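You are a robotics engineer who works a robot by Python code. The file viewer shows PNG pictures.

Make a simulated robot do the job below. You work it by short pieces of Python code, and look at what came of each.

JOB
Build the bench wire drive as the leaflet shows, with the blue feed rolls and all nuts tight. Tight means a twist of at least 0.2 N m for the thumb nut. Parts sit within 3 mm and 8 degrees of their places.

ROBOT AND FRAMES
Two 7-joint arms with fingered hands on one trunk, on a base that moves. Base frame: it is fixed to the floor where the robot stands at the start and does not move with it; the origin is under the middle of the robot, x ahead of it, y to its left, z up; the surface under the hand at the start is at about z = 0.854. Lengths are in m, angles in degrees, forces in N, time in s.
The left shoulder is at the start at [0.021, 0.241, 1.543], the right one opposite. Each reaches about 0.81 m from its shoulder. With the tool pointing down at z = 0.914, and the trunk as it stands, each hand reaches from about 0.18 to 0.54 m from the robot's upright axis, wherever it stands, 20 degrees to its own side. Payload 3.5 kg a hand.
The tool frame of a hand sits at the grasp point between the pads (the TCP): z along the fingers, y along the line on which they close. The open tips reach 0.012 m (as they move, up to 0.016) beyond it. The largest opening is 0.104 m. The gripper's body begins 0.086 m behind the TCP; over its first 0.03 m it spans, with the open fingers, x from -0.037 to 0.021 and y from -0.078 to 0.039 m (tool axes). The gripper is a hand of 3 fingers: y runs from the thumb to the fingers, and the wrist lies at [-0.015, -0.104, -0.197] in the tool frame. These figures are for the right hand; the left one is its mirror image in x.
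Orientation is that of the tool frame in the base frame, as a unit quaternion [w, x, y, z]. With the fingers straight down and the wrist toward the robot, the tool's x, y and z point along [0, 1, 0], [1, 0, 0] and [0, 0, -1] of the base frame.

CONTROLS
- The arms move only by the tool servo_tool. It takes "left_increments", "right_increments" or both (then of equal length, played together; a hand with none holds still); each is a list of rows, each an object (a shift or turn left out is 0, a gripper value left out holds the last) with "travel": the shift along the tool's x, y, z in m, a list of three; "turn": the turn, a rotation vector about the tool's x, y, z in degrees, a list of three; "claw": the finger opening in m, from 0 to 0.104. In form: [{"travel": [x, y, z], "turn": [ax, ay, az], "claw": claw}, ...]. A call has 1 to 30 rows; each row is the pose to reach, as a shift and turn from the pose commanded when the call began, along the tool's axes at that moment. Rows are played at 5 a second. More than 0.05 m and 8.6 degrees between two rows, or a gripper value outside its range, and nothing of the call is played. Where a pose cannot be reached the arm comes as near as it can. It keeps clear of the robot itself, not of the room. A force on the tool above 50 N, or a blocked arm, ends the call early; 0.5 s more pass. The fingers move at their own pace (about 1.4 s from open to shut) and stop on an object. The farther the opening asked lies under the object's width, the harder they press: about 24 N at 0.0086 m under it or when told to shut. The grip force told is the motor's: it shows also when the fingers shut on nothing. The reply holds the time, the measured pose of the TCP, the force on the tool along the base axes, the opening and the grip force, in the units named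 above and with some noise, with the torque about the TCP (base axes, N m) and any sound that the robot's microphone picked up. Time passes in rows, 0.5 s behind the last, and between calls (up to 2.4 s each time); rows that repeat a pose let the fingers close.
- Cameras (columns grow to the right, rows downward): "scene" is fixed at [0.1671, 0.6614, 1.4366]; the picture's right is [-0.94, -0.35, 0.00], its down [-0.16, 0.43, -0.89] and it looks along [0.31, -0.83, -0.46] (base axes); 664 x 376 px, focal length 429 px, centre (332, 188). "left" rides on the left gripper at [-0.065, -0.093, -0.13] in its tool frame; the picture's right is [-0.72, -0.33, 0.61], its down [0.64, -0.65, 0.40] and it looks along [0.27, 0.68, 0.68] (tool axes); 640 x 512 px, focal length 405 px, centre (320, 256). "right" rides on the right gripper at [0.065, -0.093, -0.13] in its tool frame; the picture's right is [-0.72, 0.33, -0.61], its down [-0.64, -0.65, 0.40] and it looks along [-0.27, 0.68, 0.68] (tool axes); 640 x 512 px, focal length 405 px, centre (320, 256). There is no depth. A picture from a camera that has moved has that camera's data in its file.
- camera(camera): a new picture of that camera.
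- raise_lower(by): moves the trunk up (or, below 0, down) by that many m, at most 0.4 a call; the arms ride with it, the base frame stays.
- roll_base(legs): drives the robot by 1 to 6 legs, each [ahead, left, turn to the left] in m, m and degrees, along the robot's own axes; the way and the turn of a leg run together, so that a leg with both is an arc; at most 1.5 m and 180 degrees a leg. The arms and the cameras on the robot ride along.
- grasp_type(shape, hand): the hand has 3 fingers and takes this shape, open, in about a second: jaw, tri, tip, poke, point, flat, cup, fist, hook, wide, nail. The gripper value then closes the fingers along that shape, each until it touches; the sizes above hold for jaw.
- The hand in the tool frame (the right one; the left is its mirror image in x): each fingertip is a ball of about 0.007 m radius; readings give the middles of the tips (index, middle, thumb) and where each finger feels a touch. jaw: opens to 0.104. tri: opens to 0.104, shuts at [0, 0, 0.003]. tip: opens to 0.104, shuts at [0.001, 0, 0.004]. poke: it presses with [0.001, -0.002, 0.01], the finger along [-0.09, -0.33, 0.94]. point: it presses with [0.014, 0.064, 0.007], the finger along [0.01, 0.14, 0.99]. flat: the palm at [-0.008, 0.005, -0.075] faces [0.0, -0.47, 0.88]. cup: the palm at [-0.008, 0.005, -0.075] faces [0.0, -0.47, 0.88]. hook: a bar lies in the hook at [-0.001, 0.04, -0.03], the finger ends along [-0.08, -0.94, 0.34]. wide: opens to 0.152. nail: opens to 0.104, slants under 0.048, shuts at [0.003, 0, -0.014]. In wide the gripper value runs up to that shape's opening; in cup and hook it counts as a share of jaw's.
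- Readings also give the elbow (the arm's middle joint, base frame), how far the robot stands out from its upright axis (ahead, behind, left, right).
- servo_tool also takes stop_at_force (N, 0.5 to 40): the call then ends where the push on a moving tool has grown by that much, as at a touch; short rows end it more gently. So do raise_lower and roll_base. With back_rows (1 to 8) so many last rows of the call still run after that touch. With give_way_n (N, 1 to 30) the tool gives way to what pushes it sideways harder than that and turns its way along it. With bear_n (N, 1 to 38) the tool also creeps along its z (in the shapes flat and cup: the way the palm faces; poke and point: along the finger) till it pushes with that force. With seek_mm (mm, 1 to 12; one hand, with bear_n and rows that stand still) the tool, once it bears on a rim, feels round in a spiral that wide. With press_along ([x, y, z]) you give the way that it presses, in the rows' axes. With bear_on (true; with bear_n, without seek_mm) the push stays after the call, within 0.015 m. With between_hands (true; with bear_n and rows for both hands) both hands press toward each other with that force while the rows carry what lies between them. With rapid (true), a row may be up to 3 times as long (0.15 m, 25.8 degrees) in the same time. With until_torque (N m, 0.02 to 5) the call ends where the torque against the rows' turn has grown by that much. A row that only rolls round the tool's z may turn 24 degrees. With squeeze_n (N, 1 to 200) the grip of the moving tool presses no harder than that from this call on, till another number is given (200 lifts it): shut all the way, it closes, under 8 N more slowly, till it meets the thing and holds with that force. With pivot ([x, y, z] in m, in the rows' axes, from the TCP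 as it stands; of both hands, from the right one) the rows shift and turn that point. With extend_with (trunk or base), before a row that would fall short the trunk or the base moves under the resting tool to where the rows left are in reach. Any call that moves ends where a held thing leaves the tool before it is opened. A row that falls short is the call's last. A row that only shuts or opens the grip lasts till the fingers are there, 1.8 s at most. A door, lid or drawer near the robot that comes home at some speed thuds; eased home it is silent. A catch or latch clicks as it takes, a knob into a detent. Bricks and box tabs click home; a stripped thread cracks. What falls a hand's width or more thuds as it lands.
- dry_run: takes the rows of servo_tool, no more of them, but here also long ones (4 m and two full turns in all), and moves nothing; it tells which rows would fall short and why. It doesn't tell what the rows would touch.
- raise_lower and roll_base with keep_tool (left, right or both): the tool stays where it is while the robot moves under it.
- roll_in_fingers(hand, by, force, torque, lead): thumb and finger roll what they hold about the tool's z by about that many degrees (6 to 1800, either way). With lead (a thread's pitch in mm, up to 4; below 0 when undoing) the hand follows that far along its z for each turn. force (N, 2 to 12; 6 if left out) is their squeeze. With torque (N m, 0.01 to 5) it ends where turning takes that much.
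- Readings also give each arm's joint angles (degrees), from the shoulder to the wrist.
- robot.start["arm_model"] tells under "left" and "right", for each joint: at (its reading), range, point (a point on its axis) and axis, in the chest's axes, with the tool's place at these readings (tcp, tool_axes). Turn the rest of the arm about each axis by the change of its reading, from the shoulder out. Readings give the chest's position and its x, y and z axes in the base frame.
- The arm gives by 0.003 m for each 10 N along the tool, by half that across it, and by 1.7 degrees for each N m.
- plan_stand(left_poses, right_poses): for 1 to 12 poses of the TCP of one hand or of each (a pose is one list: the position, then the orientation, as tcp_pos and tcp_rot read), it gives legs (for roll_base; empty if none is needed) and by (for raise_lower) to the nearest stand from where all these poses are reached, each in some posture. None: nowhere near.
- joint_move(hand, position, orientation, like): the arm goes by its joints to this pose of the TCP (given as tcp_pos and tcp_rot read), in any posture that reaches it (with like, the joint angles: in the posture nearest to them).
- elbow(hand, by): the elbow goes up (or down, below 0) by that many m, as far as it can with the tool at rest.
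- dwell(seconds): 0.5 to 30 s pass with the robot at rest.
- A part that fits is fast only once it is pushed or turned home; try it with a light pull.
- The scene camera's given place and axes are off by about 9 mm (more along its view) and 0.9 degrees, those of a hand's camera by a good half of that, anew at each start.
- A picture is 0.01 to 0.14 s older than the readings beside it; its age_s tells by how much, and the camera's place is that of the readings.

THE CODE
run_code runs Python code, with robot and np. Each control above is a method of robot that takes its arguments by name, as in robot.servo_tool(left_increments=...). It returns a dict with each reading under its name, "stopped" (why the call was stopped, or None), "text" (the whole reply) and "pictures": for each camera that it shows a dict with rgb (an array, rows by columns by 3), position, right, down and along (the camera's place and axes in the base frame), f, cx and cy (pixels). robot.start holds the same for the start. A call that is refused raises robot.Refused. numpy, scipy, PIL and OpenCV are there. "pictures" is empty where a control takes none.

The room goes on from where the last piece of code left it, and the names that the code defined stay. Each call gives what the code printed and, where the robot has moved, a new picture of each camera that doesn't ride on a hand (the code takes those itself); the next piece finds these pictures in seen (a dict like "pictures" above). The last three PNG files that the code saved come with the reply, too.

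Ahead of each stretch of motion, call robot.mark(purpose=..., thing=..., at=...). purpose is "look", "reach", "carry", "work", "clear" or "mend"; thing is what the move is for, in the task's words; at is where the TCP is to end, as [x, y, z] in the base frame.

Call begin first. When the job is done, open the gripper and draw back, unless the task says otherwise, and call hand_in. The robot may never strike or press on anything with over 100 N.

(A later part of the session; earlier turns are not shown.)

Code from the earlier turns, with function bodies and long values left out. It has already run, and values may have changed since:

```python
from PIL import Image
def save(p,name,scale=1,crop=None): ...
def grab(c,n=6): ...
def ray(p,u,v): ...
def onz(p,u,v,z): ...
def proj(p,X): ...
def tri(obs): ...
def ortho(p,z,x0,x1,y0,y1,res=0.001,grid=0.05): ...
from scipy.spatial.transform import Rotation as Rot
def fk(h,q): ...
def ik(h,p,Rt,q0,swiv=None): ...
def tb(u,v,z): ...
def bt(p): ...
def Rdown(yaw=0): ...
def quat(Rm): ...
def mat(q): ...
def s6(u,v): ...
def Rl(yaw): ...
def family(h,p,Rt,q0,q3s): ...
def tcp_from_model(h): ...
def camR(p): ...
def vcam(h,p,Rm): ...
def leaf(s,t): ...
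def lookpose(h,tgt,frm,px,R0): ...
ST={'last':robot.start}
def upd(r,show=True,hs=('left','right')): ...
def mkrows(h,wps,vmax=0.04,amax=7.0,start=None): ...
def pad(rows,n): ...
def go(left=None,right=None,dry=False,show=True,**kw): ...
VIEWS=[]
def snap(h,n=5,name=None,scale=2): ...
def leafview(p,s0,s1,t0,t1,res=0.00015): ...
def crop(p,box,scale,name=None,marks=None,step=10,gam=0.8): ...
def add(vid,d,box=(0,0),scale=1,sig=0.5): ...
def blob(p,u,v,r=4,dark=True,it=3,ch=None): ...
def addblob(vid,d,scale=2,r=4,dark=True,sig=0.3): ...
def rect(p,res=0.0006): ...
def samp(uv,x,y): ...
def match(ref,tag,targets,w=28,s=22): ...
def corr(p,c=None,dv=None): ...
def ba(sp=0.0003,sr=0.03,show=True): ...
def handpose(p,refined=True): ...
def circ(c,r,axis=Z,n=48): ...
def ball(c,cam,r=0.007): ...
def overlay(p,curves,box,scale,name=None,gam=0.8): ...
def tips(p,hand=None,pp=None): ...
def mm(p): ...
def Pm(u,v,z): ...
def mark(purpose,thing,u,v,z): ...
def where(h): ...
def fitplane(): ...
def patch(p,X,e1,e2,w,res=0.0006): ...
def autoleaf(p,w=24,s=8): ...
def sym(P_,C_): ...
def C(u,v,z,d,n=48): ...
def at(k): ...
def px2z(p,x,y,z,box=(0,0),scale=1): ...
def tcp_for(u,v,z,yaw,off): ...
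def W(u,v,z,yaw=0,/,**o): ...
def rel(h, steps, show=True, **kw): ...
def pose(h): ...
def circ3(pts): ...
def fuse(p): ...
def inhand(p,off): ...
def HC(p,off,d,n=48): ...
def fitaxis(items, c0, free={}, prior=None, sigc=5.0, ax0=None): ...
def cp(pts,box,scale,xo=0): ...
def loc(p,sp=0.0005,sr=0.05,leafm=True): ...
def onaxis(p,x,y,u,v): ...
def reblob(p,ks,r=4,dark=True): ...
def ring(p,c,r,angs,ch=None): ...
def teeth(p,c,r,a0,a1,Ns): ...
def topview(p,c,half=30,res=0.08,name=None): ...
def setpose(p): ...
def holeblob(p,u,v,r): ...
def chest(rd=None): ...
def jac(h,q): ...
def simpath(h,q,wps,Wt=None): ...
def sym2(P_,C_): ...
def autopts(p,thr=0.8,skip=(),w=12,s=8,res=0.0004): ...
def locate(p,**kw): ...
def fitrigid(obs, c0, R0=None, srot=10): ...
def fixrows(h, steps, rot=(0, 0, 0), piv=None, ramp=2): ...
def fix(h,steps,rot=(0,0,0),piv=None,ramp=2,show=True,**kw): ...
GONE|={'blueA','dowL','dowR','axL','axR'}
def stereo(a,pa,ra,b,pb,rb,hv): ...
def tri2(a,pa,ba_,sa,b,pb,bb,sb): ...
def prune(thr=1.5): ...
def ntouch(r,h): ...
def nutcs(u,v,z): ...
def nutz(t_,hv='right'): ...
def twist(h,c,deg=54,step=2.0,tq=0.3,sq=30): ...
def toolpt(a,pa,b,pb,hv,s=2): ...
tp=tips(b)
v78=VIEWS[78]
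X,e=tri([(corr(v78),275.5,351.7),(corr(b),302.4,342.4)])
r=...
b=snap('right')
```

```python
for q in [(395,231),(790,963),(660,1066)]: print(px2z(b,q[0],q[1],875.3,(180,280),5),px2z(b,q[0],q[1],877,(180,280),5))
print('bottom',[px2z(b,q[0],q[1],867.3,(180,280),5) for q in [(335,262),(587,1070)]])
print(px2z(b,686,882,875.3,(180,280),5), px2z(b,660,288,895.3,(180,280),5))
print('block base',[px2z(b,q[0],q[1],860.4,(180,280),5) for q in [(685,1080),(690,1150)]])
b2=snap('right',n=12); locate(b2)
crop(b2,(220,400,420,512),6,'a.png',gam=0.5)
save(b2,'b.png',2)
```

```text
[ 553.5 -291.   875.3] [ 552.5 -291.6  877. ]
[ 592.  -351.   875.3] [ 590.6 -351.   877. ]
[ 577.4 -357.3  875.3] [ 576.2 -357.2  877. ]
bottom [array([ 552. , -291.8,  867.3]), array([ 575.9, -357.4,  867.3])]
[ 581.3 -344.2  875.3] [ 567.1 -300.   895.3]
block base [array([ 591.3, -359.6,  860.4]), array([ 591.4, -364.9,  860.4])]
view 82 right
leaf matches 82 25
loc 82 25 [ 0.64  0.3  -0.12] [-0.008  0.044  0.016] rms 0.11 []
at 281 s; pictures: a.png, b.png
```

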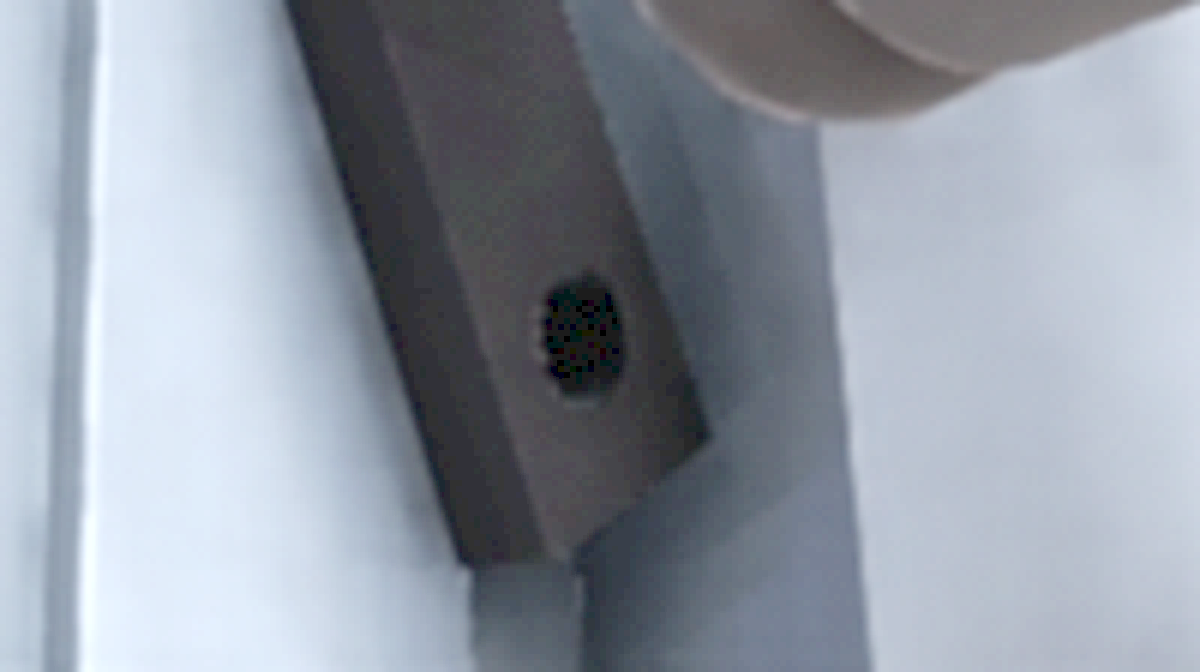

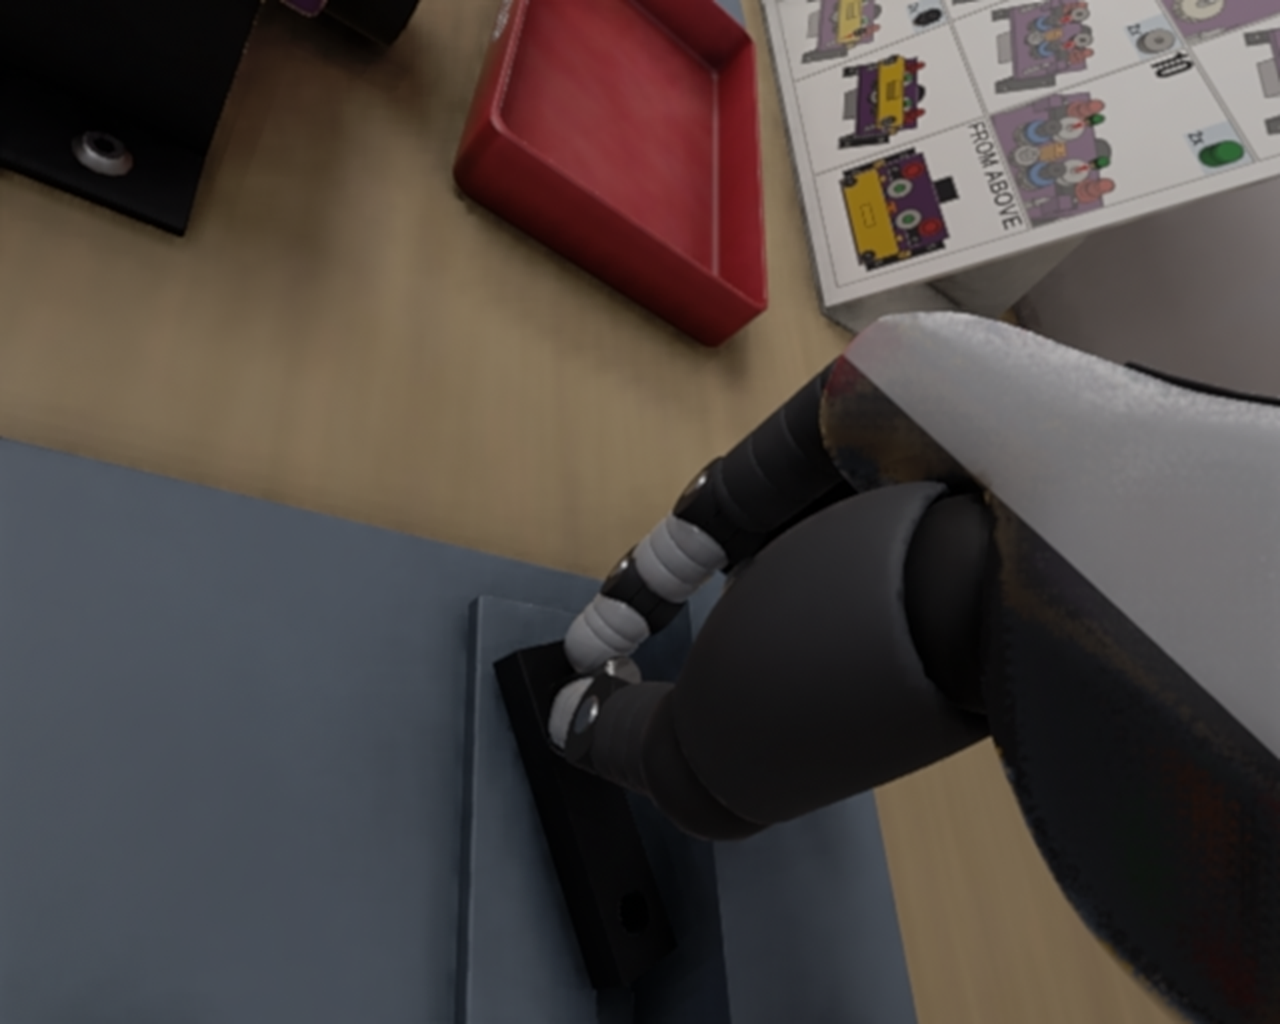

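```python
mark('mend','pressure arm',562.9,-300.9,891.3)
r=upd(robot.servo_tool(right_increments=[{'travel':[0,0,0]}]*3,squeeze_n=4),hs=['right'])
print(r['right_fingertips'],r['right_touch'])
b=snap('right'); locate(b); print(mm(handpose(b)[0]))
crop(b,(180,280,360,512),5,'a.png',gam=0.6)
```

```text
t 282.2 stopped: stopped in row 2 (right hand): the held thing left the tool; the commanded pose is now the measured one
  right [ 0.5625 -0.2998  0.8909] yaw 59.9 z [ 0.002 -0.002 -1.   ] F [-0.3 -0.9 -0.7] M [-0.01, 0.0, 0.04] open 0.0001 grip 3.1 q [50.2, 24.4, -28.4, 33.9, 74.8, -65.3, -78.4] elb [ 0.259 -0.353  1.172]
  extra {'left_mean force': [-0.08, -0.19, 0.25], 'right_mean force': [0.31, -0.05, -0.21], "right joints allow a turn about the tool's z of": [150.0, 0.0], 'stopped in row 2 (right hand)': 'the held thing left the tool; the commanded pose is now the measured one'}
Traceback (most recent call last):
  File "code102", line 3, in <module>
    print(r['right_fingertips'],r['right_touch'])
                                ~^^^^^^^^^^^^^^^
KeyError: 'right_touch'
at 282 s; pictures: scene
```

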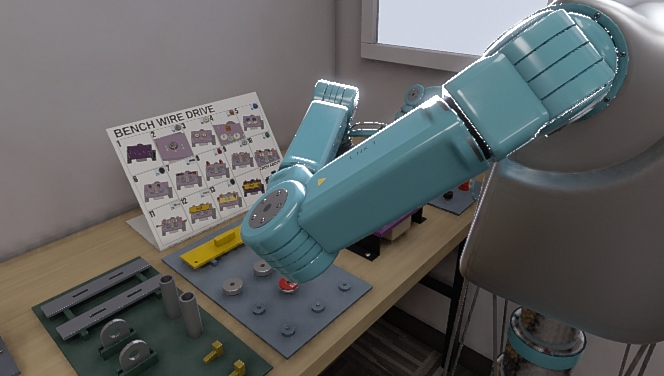

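```python
print(r['text'])
b=snap('right',name='b.png'); locate(b); print(mm(handpose(b)[0]))
crop(b,(180,280,360,512),5,'a.png',gam=0.6)
```

```text
clock: 282.2
left_tcp_pos: [0.4202, -0.0784, 1.0401]
left_tcp_rot: [0.001, 0.983, 0.186, -0.002]
left_force: [-0.7, -0.4, 0.2]
left_mean force: [-0.08, -0.19, 0.25]
left_wrist_torque: [-0.02, 0.01, 0.01]
left_opening: 0.0546
left_finger_force: 0.0
left_shape: jaw
left_fingertips: [[-0.0059, 0.0346, 0.0042], [0.0104, 0.0345, 0.0037], [-0.0002, -0.0361, 0.0031]]
left_joint angles: [45.9, 35.4, -55.1, 117.2, 47.4, -72.6, 16.8]
left_elbow: [0.3509, 0.2901, 1.1631]
right_tcp_pos: [0.4219, -0.4778, 0.8909]
right_tcp_rot: [0.001, 0.427, 0.904, -0.001]
right_force: [-0.6, -0.7, -0.7]
right_mean force: [0.31, -0.05, -0.21]
right_wrist_torque: [-0.01, 0.0, 0.04]
right_opening: 0.0001
right_finger_force: 3.1
right_shape: tip
right_fingertips: [[0.0011, 0.0082, 0.0038], [-0.009, -0.0037, -0.0479], [-0.0005, -0.006, 0.0024]]
right_joint angles: [50.2, 24.4, -28.4, 33.9, 74.8, -65.3, -78.4]
right_elbow: [0.1192, -0.4211, 1.1717]
right joints allow a turn about the tool's z of: [150.0, 0.0]
trunk travel left (down, up): [-0.437, 0.317]
robot x, y, heading: [0.0024, 0.0009, -20.6]
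stands out: [0.604, 0.24, 0.469, 0.456]
chest position: [0.0148, -0.0056, 1.343]
chest axes: [[0.9352, -0.3514, -0.0443], [0.3518, 0.9361, 0.0], [0.0415, -0.0156, 0.999]]
stopped in row 2 (right hand): the held thing left the tool; the commanded pose is now the measured one
view 83 right
leaf matches 83 25
loc 83 25 [ 0.55  0.39 -0.02] [-0.015  0.04   0.014] rms 0.13 []
[ 563.1 -301.   891.2]
at 282 s; pictures: b.png, a.png
```

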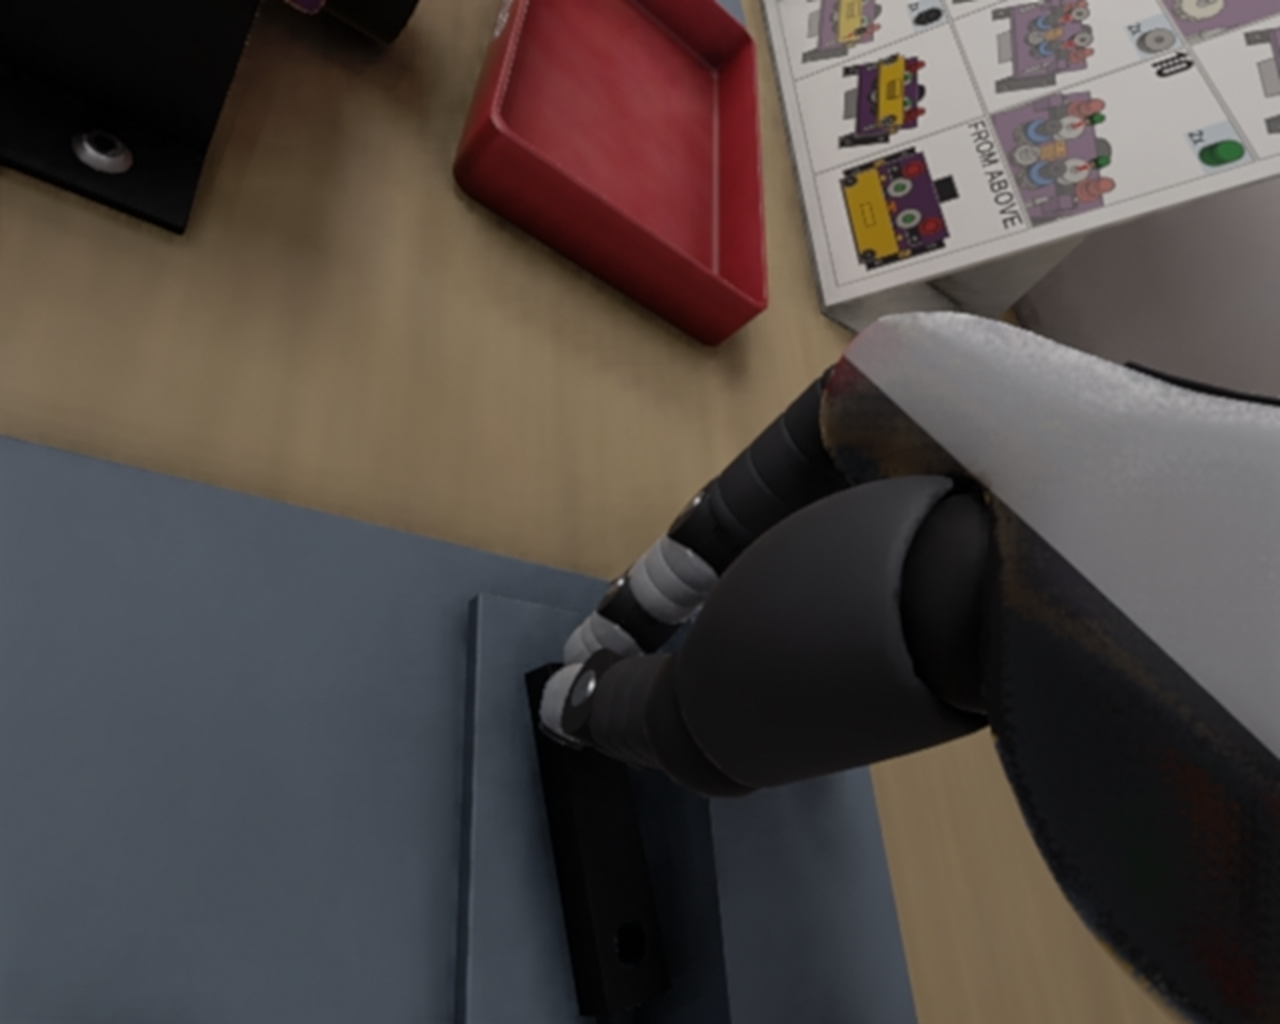

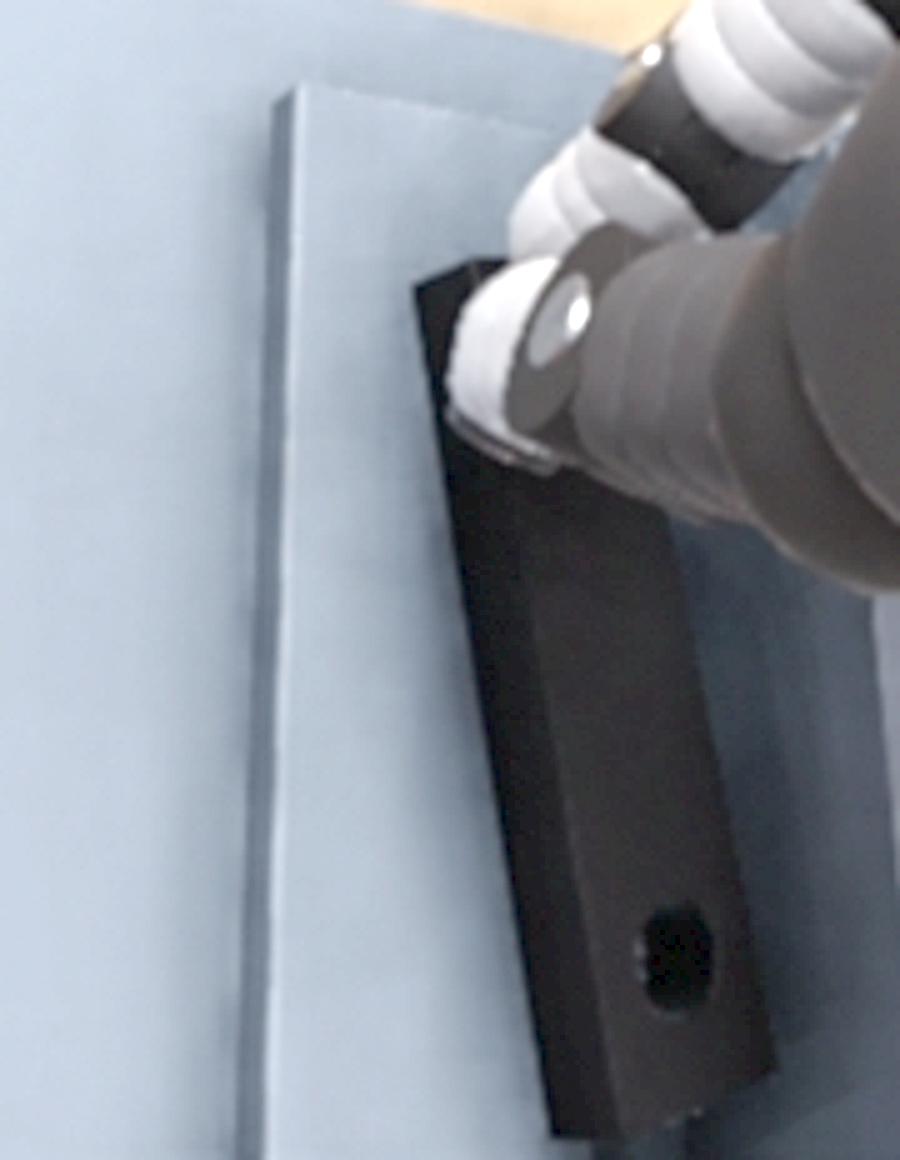

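```python
for q in [(470,258),(778,1070),(620,1137),(678,960)]: print(px2z(b,q[0],q[1],875.3,(180,280),5))
print('bottom',[px2z(b,q[0],q[1],867.3,(180,280),5) for q in [(415,287),(550,1136)]])
GONE|={'armApin','armAhole'}
setpose(b)
mark('mend','pressure arm',565,-302,918)
r=go(right=[W(563,-301,905,60,n=1),W(565,-302,918,60,n=1)])
r=upd(robot.grasp_type(shape='tri',hand='right'),hs=['right']); print(r['right_fingertips'])
b=snap('right',name='b.png'); locate(b); print(mm(handpose(b)[0]))
crop(b,(180,280,360,512),5,'a.png',gam=0.6)
```

```text
[ 561.3 -292.8  875.3]
[ 589.7 -358.9  875.3]
[ 573.2 -361.9  875.3]
[ 579.9 -350.1  875.3]
bottom [array([ 560.4, -293.4,  867.3]), array([ 572. , -361.8,  867.3])]
t 283.3 stopped: None
  right [ 0.5648 -0.3029  0.9183] yaw 59.9 z [ 0.002 -0.004 -1.   ] F [-0.8  0.4 -0.4] M [0.01, 0.0, -0.01] open 0.0001 grip 4.7 q [49.3, 27.1, -28.5, 42.0, 73.9, -68.2, -72.4] elb [ 0.253 -0.364  1.17 ]
  extra {"right joints allow a turn about the tool's z of": [160.0, -10.0]}
t 284.2 stopped: None
  right [ 0.565  -0.3025  0.9183] yaw 59.9 z [ 0.002 -0.002 -1.   ] F [-0.2 -0.5  0. ] M [0.01, -0.01, 0.02] open 0.0933 grip 0.0 q [49.3, 27.0, -28.4, 41.9, 74.0, -68.2, -72.5] elb [ 0.254 -0.367  1.174]
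[[0.0059, 0.0519, 0.0052], [-0.0085, 0.0502, 0.0043], [-0.0001, -0.0547, 0.0035]]
view 84 right
leaf matches 84 39
loc 84 39 [0.09 0.12 0.13] [-0.025  0.031 -0.005] rms 0.10 []
[ 565.  -302.5  917.9]
at 285 s; pictures: scene, b.png, a.png
```

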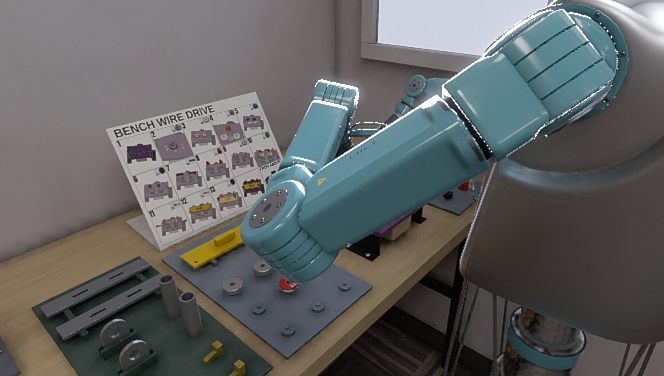

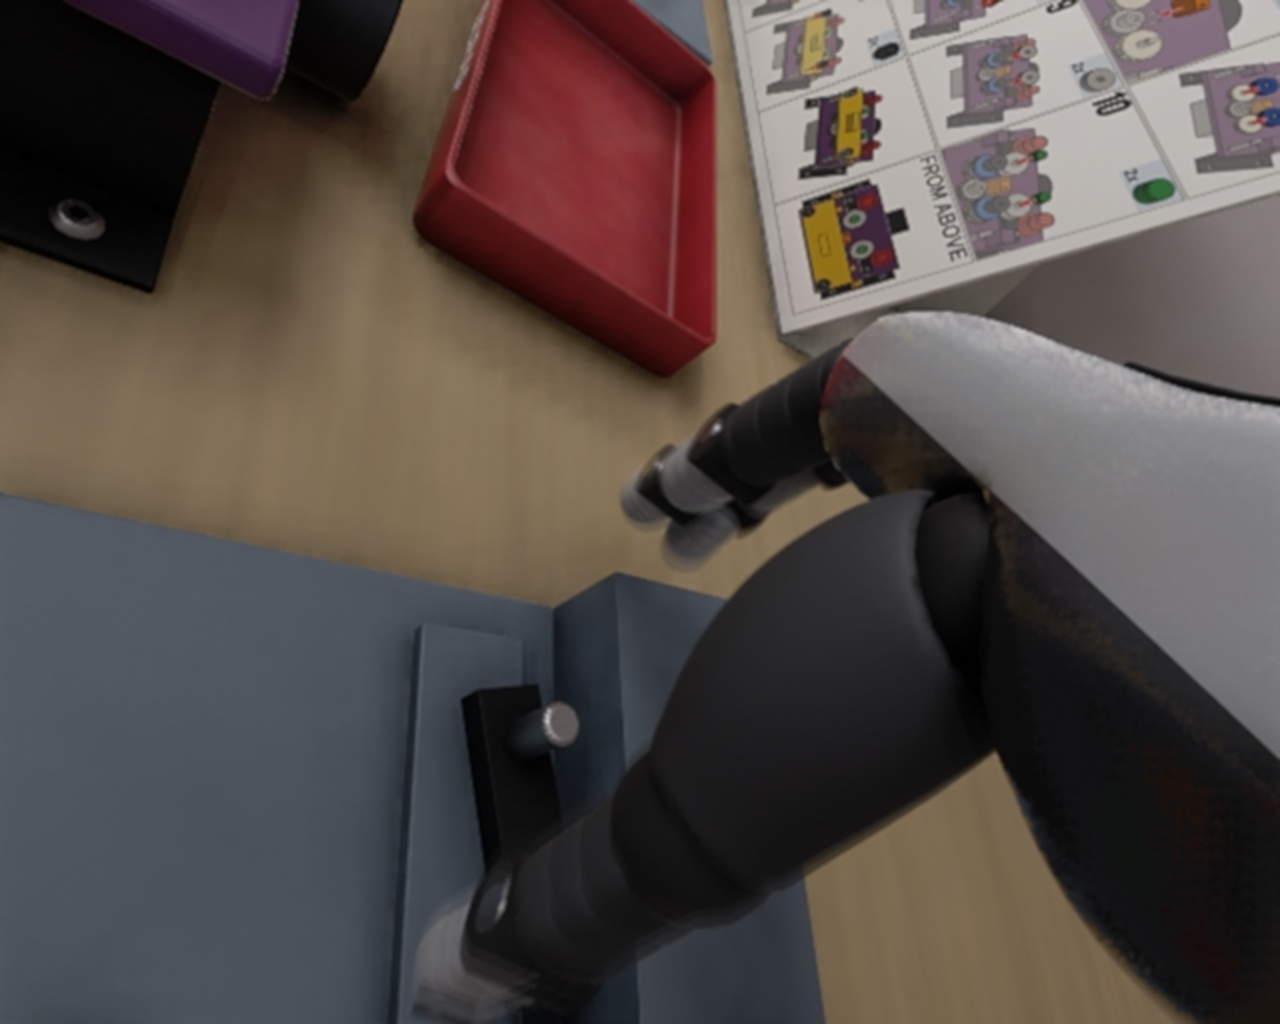

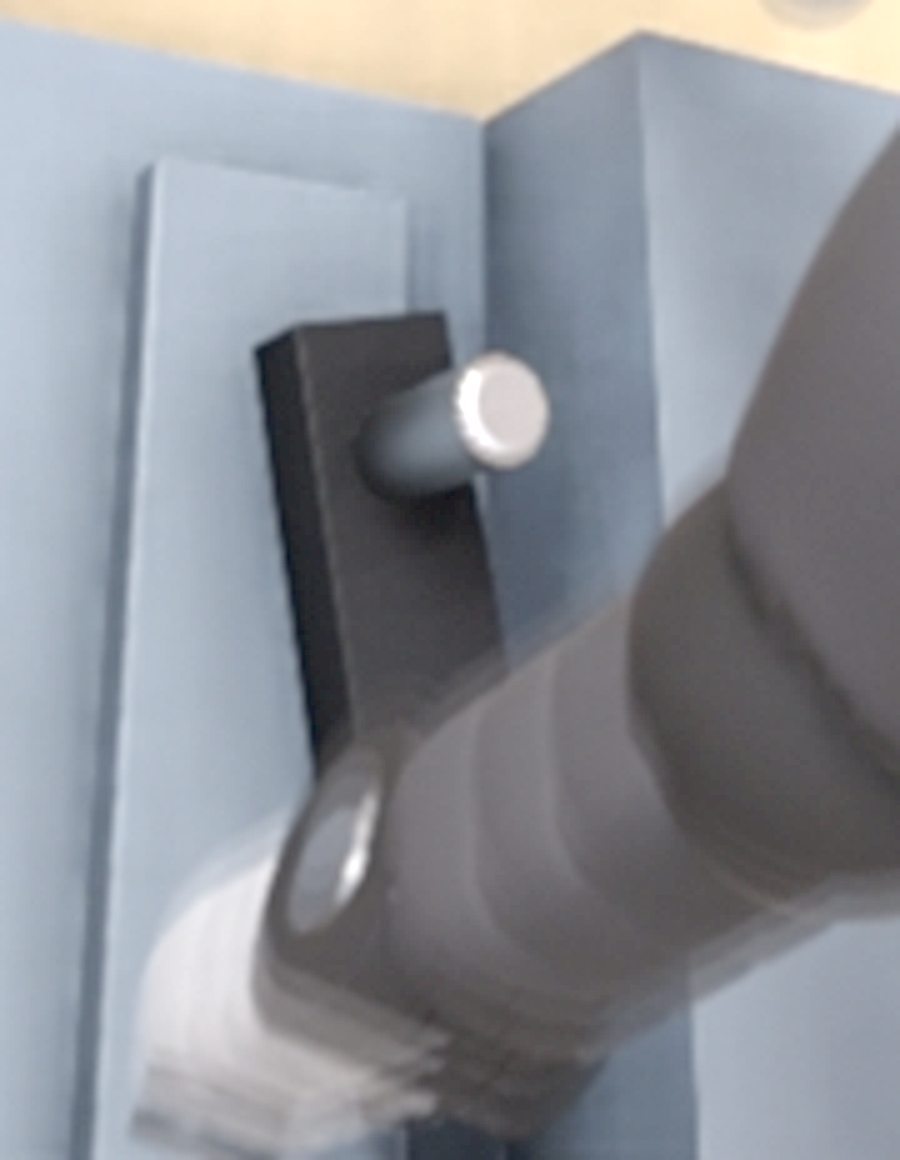

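```python
pA=px2z(b,280.8,362.2,895.3); print(pA)
for q in [(297,328),(442,313)]: print(px2z(b,q[0],q[1],875.3,(180,280),5))
print('block top edge',[px2z(b,q[0],q[1],890.5,(180,280),5) for q in [(640,33),(660,500),(697,1150)]],px2z(b,484,122,860.4,(180,280),5))
t_=tcp_for(pA[0]-0.8,pA[1],908,65,(-1.3,1.5,0)); print(t_)
setpose(b)
mark('reach','pressure arm',t_[0],t_[1],890)
r=go(right=[W(t_[0],t_[1],912,65,n=4,claw=0.014),W(t_[0],t_[1],908,65,n=2,claw=0.014)],squeeze_n=6)
print(r['right_fingertips'])
b=snap('right'); locate(b); print(mm(handpose(b)[0]))
print([mm(x) for x in tips(b)])
crop(b,(220,280,380,480),6,'a.png',gam=0.6)
```

```text
[ 570.8 -305.9  895.3]
[ 560.1 -294.1  875.3]
[ 576.8 -290.8  875.3]
block top edge [array([ 593.4, -261.6,  890.5]), array([ 592. , -311.8,  890.5]), array([ 591.5, -366.2,  890.5])] [ 592.4 -262.   860.4]
[ 568.2 -306.7  908. ]
t 286.3 stopped: None
  right [ 0.5684 -0.3059  0.9071] yaw 65.0 z [-0.002  0.006 -1.   ] F [0.3 0.7 0.3] M [0.03, 0.03, -0.04] open 0.0152 grip 0.1 q [57.1, 22.3, -28.4, 23.2, 75.7, -69.9, -87.5] elb [ 0.28  -0.345  1.197]
  extra {"right joints allow a turn about the tool's z of": [160.0, 0.0]}
[[0.009, 0.0141, 0.0044], [-0.0091, 0.0151, 0.0038], [0.0007, -0.0169, 0.0031]]
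view 85 right
leaf matches 85 45
loc 85 45 [-0.14  0.2  -1.45] [ 0.032 -0.012  0.   ] rms 0.11 []
[ 567.9 -306.1  907.9]
[array([ 565.7, -289.5,  903.6]), array([ 582.5, -296.2,  904.2]), array([ 560.1, -321.1,  904.7])]
at 286 s; pictures: scene, a.png
```

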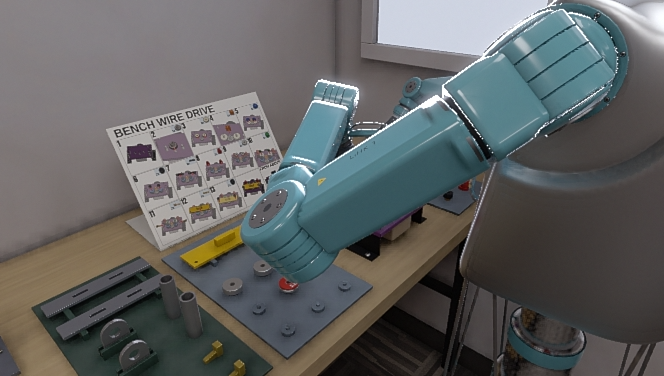

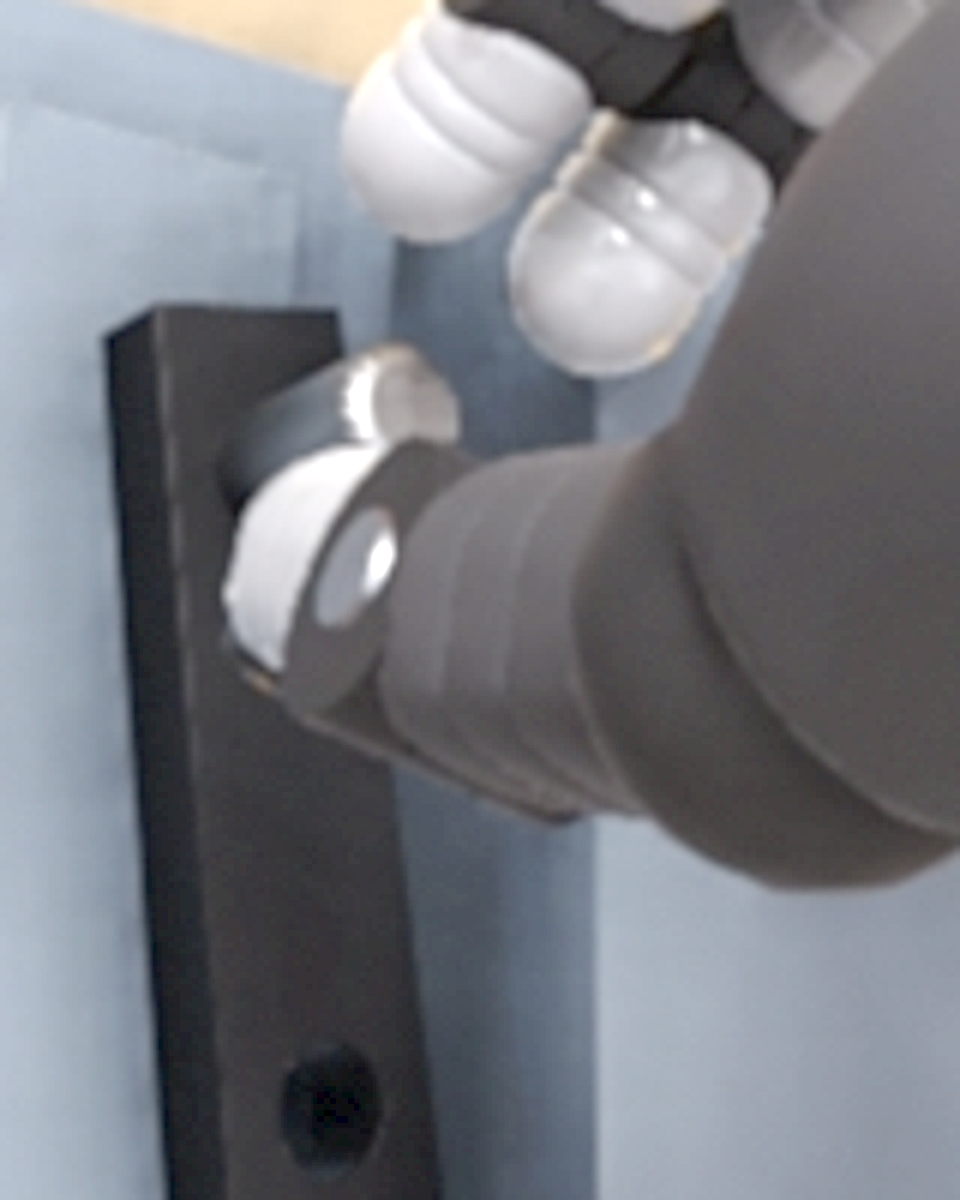

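```python
print(px2z(b,287.6,346.7,895.3),px2z(b,330,1105,875.3,(220,280),6))
for q in [(157,306),(336,311)]: print(px2z(b,q[0],q[1],875.3,(220,280),6))
setpose(b)
for yw in (55,58,61):
    go(right=[W(569.3,-306.2,890,yw,n=3)],dry=True)
    print(simpath('right',ST['last']['right_joint angles'],[W(569.3,-306.2,890,yw)]))
```

```text
[ 570.8 -304.7  895.3] [ 579.2 -349.8  875.3]
[ 560.  -293.7  875.3]
[ 576.7 -290.5  875.3]
3 every row is in reach
right fingertips at the last pose, as now bent (base frame): [[0.432, -0.471, 0.886], [0.444, -0.485, 0.886], [0.412, -0.496, 0.887]]
[(array([ 50. ,  24.4, -27.8,  33.7,  73.8, -62.7, -74.4]), array([ 259. , -353.3, 1171.5]))]
3 every row is in reach
right fingertips at the last pose, as now bent (base frame): [[0.432, -0.471, 0.886], [0.443, -0.485, 0.886], [0.413, -0.497, 0.887]]
[(array([ 52.8,  23. , -27.9,  28. ,  74.7, -64.2, -80.2]), array([ 269. , -346.5, 1180.7]))]
3 every row is in reach
right fingertips at the last pose, as now bent (base frame): [[0.431, -0.471, 0.886], [0.443, -0.484, 0.886], [0.413, -0.498, 0.887]]
[(array([ 57.1,  20.7, -27.9,  18.7,  75.6, -65.3, -87.9]), array([ 283.8, -335.1, 1196.5]))]
at 286 s; pictures: scene
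```

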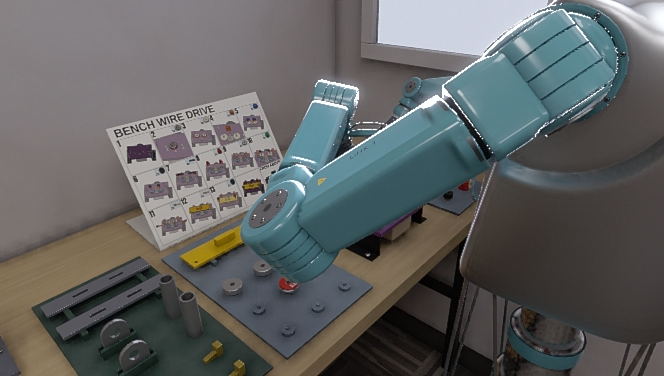

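```python
r=go(right=[W(569.2,-305.8,901,59,n=1),W(569.2,-305.8,890,58,n=2)],stop_at_force=4)
print(r['right_fingertips'])
if r['stopped'] is None:
    r=rel('right',[(0.7,0.4,0,0.0),(1.0,0.6,0),(1.0,0.6,0)],squeeze_n=6)
    print(r['right_fingertips'],r.get('right_touch'))
b=snap('right'); locate(b); print(mm(handpose(b)[0]))
print([mm(x) for x in tips(b)])
crop(b,(220,280,380,512),5,'a.png',gam=0.6)
```

```text
t 287.4 stopped: None
  right [ 0.5691 -0.3068  0.8904] yaw 58.3 z [-0.005 -0.008 -1.   ] F [-0.   0.1 -0.1] M [0.0, -0.02, -0.01] open 0.0125 grip 0.0 q [53.0, 22.8, -28.0, 28.0, 74.1, -64.5, -79.9] elb [ 0.268 -0.344  1.183]
  extra {'right_touch': [None, [-0.0132, 0.0255, 0.0021], None], "right joints allow a turn about the tool's z of": [140.0, 0.0]}
[[0.009, 0.0141, 0.0044], [-0.0088, 0.0138, 0.0036], [0.0003, -0.0155, 0.0041]]
t 288.5 stopped: None
  right [ 0.5709 -0.3047  0.8903] yaw 58.3 z [-0.005 -0.008 -1.   ] F [ 0.1 -0.2  1.4] M [0.01, -0.03, 0.0] open 0.0001 grip 3.9 q [53.3, 22.6, -28.0, 27.5, 74.1, -64.4, -80.1] elb [ 0.272 -0.344  1.181]
  extra {'right_touch': [[0.0018, 0.0042, 0.0039], [-0.0046, 0.0063, 0.0052], [-0.0008, -0.0036, 0.0041]], "right joints allow a turn about the tool's z of": [140.0, 0.0]}
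[[0.0077, 0.0072, 0.0044], [-0.0085, 0.0098, 0.0048], [0.0001, -0.0077, 0.0038]] [[0.0018, 0.0042, 0.0039], [-0.0046, 0.0063, 0.0052], [-0.0008, -0.0036, 0.0041]]
view 86 right
leaf matches 86 16
loc 86 16 [-0.16  0.21 -0.24] [ 0.002 -0.011  0.004] rms 0.13 []
[ 570.8 -304.9  890.5]
[array([ 568. , -294.8,  886.1]), array([ 583.2, -301.1,  885.7]), array([ 566.6, -311.4,  886.8])]
at 288 s; pictures: scene, a.png
```

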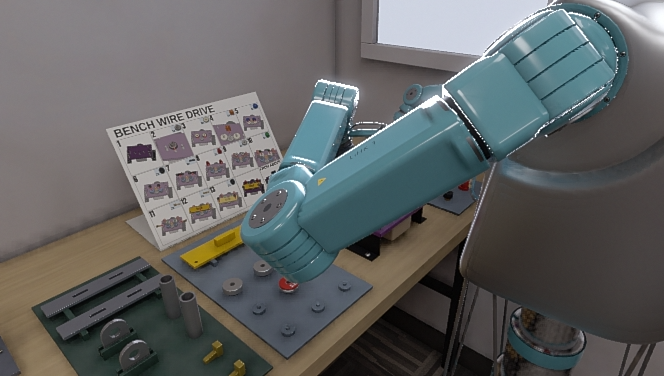

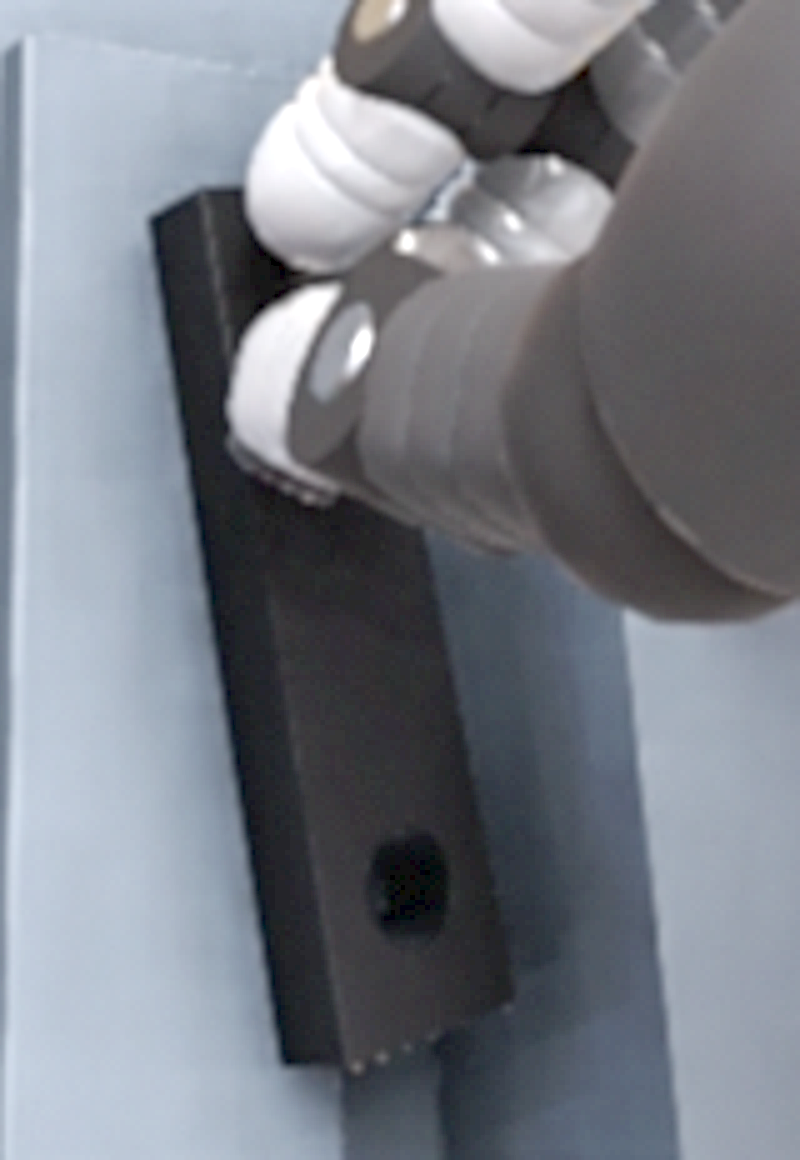

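```python
vA0=b
mark('carry','pressure arm',436.6,-108.4,975)
r=rel('right',[(-0.5,0,3),(-2,0,8),(-4,0,16),(-6,0,24)],squeeze_n=8)
print(r['right_fingertips'],r.get('right_touch'))
b=snap('right'); locate(b); print(mm(handpose(b)[0]))
Image.fromarray(np.hstack([crop(vA0,(220,280,380,512),4,gam=0.6),crop(b,(220,280,380,512),4,gam=0.6)])).save('a.png')
```

```text
t 289.5 stopped: None
  right [ 0.5648 -0.3051  0.9141] yaw 58.3 z [-0.003 -0.008 -1.   ] F [-0.   0.1  0.2] M [-0.01, 0.0, 0.04] open 0.0001 grip 5.4 q [48.8, 27.2, -28.1, 42.2, 73.0, -67.4, -70.9] elb [ 0.251 -0.367  1.17 ]
  extra {'right_touch': [[0.0036, 0.0053, 0.0038], [-0.0045, 0.0063, 0.0056], [-0.0001, -0.002, 0.0035]], "right joints allow a turn about the tool's z of": [150.0, -10.0]}
[[0.0085, 0.0078, 0.0032], [-0.0088, 0.0079, 0.0053], [0.0011, -0.0085, 0.0033]] [[0.0036, 0.0053, 0.0038], [-0.0045, 0.0063, 0.0056], [-0.0001, -0.002, 0.0035]]
view 87 right
leaf matches 87 27
loc 87 27 [-0.07  0.77 -0.13] [-0.018 -0.009  0.006] rms 0.11 []
[ 564.5 -305.9  913.9]
at 290 s; pictures: scene, a.png
```

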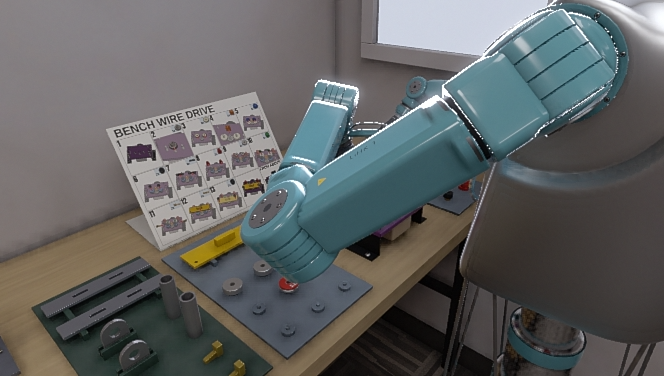

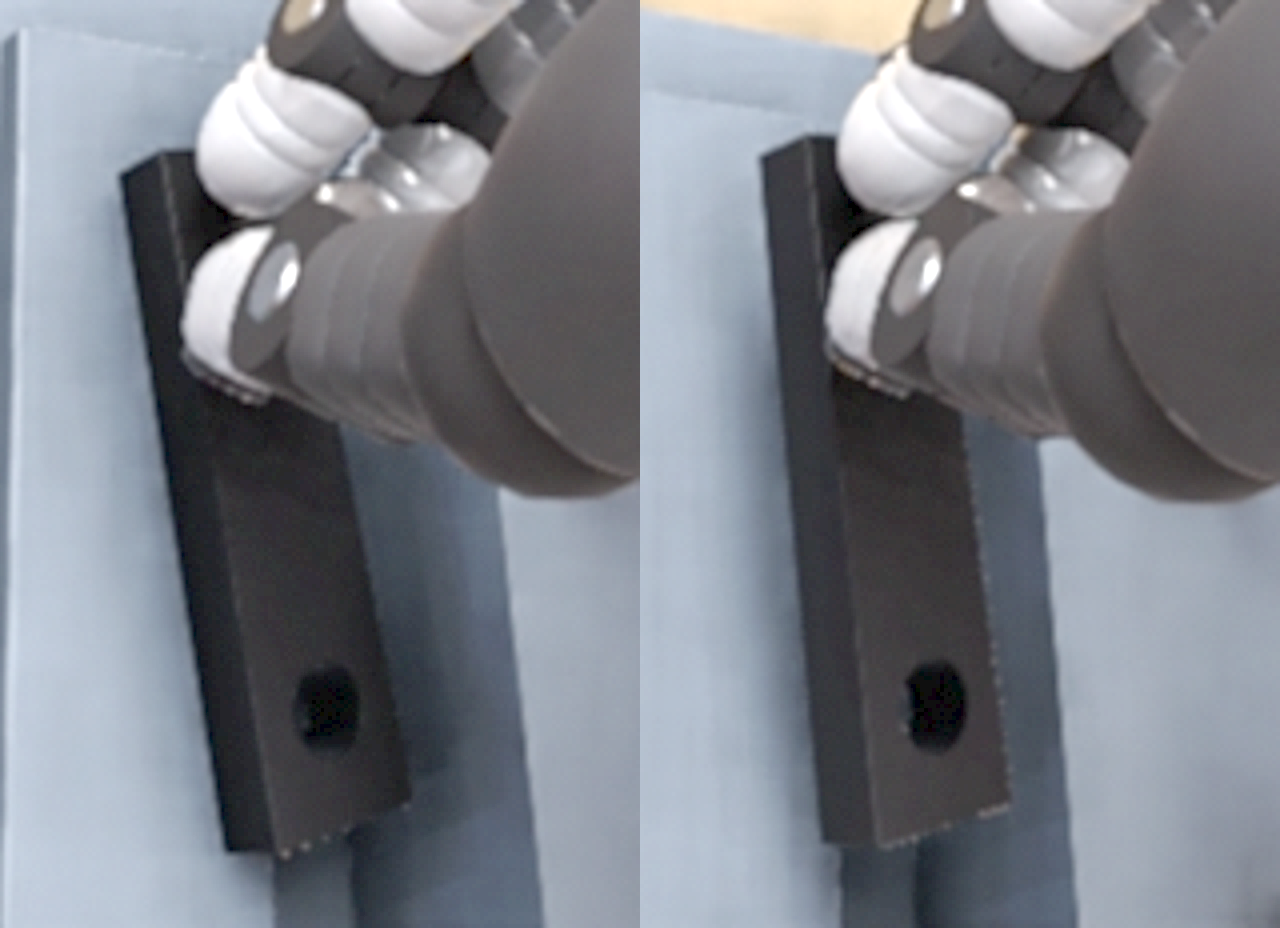

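```python
bx=(220,280)
f86=[(163,152,875.3),(122,178,867.3),(327,706,875.3),(279,859,875.3),(226,851,867.3),(412,803,875.3)]
P86=np.array([px2z(vA0,x,y,z,bx,4) for x,y,z in f86]); print(P86)
d_=P86[0]-P86[3]; a86=np.degrees(np.arctan2(d_[1],d_[0])); print('dir',a86)
Ra=Rot.from_euler('z',a86-90,degrees=True).as_matrix()
M=(P86-P86[2])@Ra; print(M.round(2))
ARM=dict(pL=(-8.5,58.3,0),pLb=(-8.5,58.3,-8),hole=(0,0,0),hL=(-8.5,-11,0),hLb=(-8.5,-11,-8),hR=(8.5,-11,0),pR=(8.5,58.3,0),pin=(0,46.2,20))
f87=[(168,136),(122,158),(297,707),(239,849),(184,842),(372,808)]
fA,xA=fitrigid([(b,cp([q],bx,4)[0],m) for q,m in zip(f87,M)],np.array([570.,-351,899]),Rot.from_euler('z',5,degrees=True).as_matrix())
t_,Rm=handpose(b)
for k in ('hole','pin'): print(k,fA(ARM[k]).round(1),(Rm.T@(Pm(*fA(ARM[k]))-t_)*1000).round(1))
```

```text
[[ 562.  -291.4  875.3]
 [ 561.3 -292.1  867.3]
 [ 579.3 -348.3  875.3]
 [ 572.4 -361.   875.3]
 [ 571.5 -360.2  867.3]
 [ 589.2 -358.1  875.3]]
dir 98.49855887949366
[[ -8.7   58.83   0.  ]
 [ -9.5   58.24  -8.  ]
 [  0.     0.     0.  ]
 [ -8.7  -11.54   0.  ]
 [ -9.47 -10.62  -8.  ]
 [  8.34 -11.16   0.  ]]
c [ 569.55 -348.68  898.12] rot [0.98 3.61 0.09] sd [0.46 0.2  0.7  1.7  1.17 1.06] res [-0.  -0.2  0.2  0.3 -0.4 -1.1  0.1  0.8 -0.1  0.1  0.1 -0.2]
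hole [ 569.5 -348.7  898.1] [-26.7 -33.6  16.1]
pin [ 566.7 -303.   919.1] [-0.3  3.6 -5.2]
at 290 s; pictures: none, as the robot has not moved
```

```python
offA=(-26.7,-33.6,16.1)
tg=tcp_for(436.0,-154.6,959,52.4,offA); print(tg)
mark('carry','pressure arm',tg[0],tg[1],946.5)
setpose(b)
r=go(right=[W(555,-292,945,57,v=0.025),W(520,-235,985,55,v=0.03),W(465,-140,990,53,v=0.03),W(tg[0]+6,tg[1]-3,982,52.4,v=0.02),W(*tg,52.4,n=1)])
print(r['right_fingertips'],r.get('right_touch'))
a=snap('left',name='b.png'); locate(a); b=snap('right',name='a.png'); locate(b); print(mm(handpose(b)[0]))
```

```text
[ 435.3 -111.7  975.1]
t 292.3 stopped: None
  right [ 0.4365 -0.1093  0.9746] yaw 52.3 z [-0.002  0.    -1.   ] F [-0.2  0.7  0.1] M [0.0, -0.02, -0.02] open 0.0002 grip 5.2 q [28.2, 29.8, -37.5, 108.0, 46.2, -71.4, -8.8] elb [ 0.171 -0.377  1.107]
  extra {'right_touch': [[0.0045, 0.0065, 0.0045], [-0.0049, 0.0074, 0.0039], [0.0002, -0.0016, 0.0035]], "right joints allow a turn about the tool's z of": [110.0, -170.0]}
[[0.0077, 0.0073, 0.0036], [-0.009, 0.0091, 0.0039], [0.001, -0.0067, 0.0035]] [[0.0045, 0.0065, 0.0045], [-0.0049, 0.0074, 0.0039], [0.0002, -0.0016, 0.0035]]
view 88 left
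leaf matches 88 6
loc 88 18 [ 0.84  0.1  -0.06] [-0.032  0.011  0.077] rms 0.61 [('bL1', [0.0, -0.1]), ('bL2', [0.1, -0.4]), ('bL3', [0.5, 0.2]), ('bL4', [-0.2, -0.6]), ('bR1', [0.1, 0.3]), ('bR2', [-3.3, 0.9]), ('knobL', [-0.5, 0.4]), ('pivL', [0.1, -0.2]), ('redA', [0.0, 0.1]), ('studL', [0.1, -0.0]), ('scr3', [0.1, 0.2]), ('scr4', [0.1, 0.2])]
view 89 right
leaf matches 89 35
loc 89 48 [-0.57  0.99 -1.27] [-0.001  0.037  0.022] rms 0.41 [('bL1', [1.3, -0.6]), ('bL2', [-0.5, -0.6]), ('bL3', [0.6, 0.7]), ('bL4', [0.4, 0.4]), ('bR1', [-0.5, -0.2]), ('bR2', [0.8, 0.0]), ('gholeL', [-0.1, -0.1]), ('gholeR', [0.0, -0.1]), ('grayA', [-0.0, 0.0]), ('knobL', [-0.2, 0.1]), ('knobR', [-3.1, -0.3]), ('pivL', [-0.4, -0.0]), ('redA', [-0.0, 0.1])]
[ 435.  -110.4  975.3]
at 292 s; pictures: scene, b.png, a.png
```

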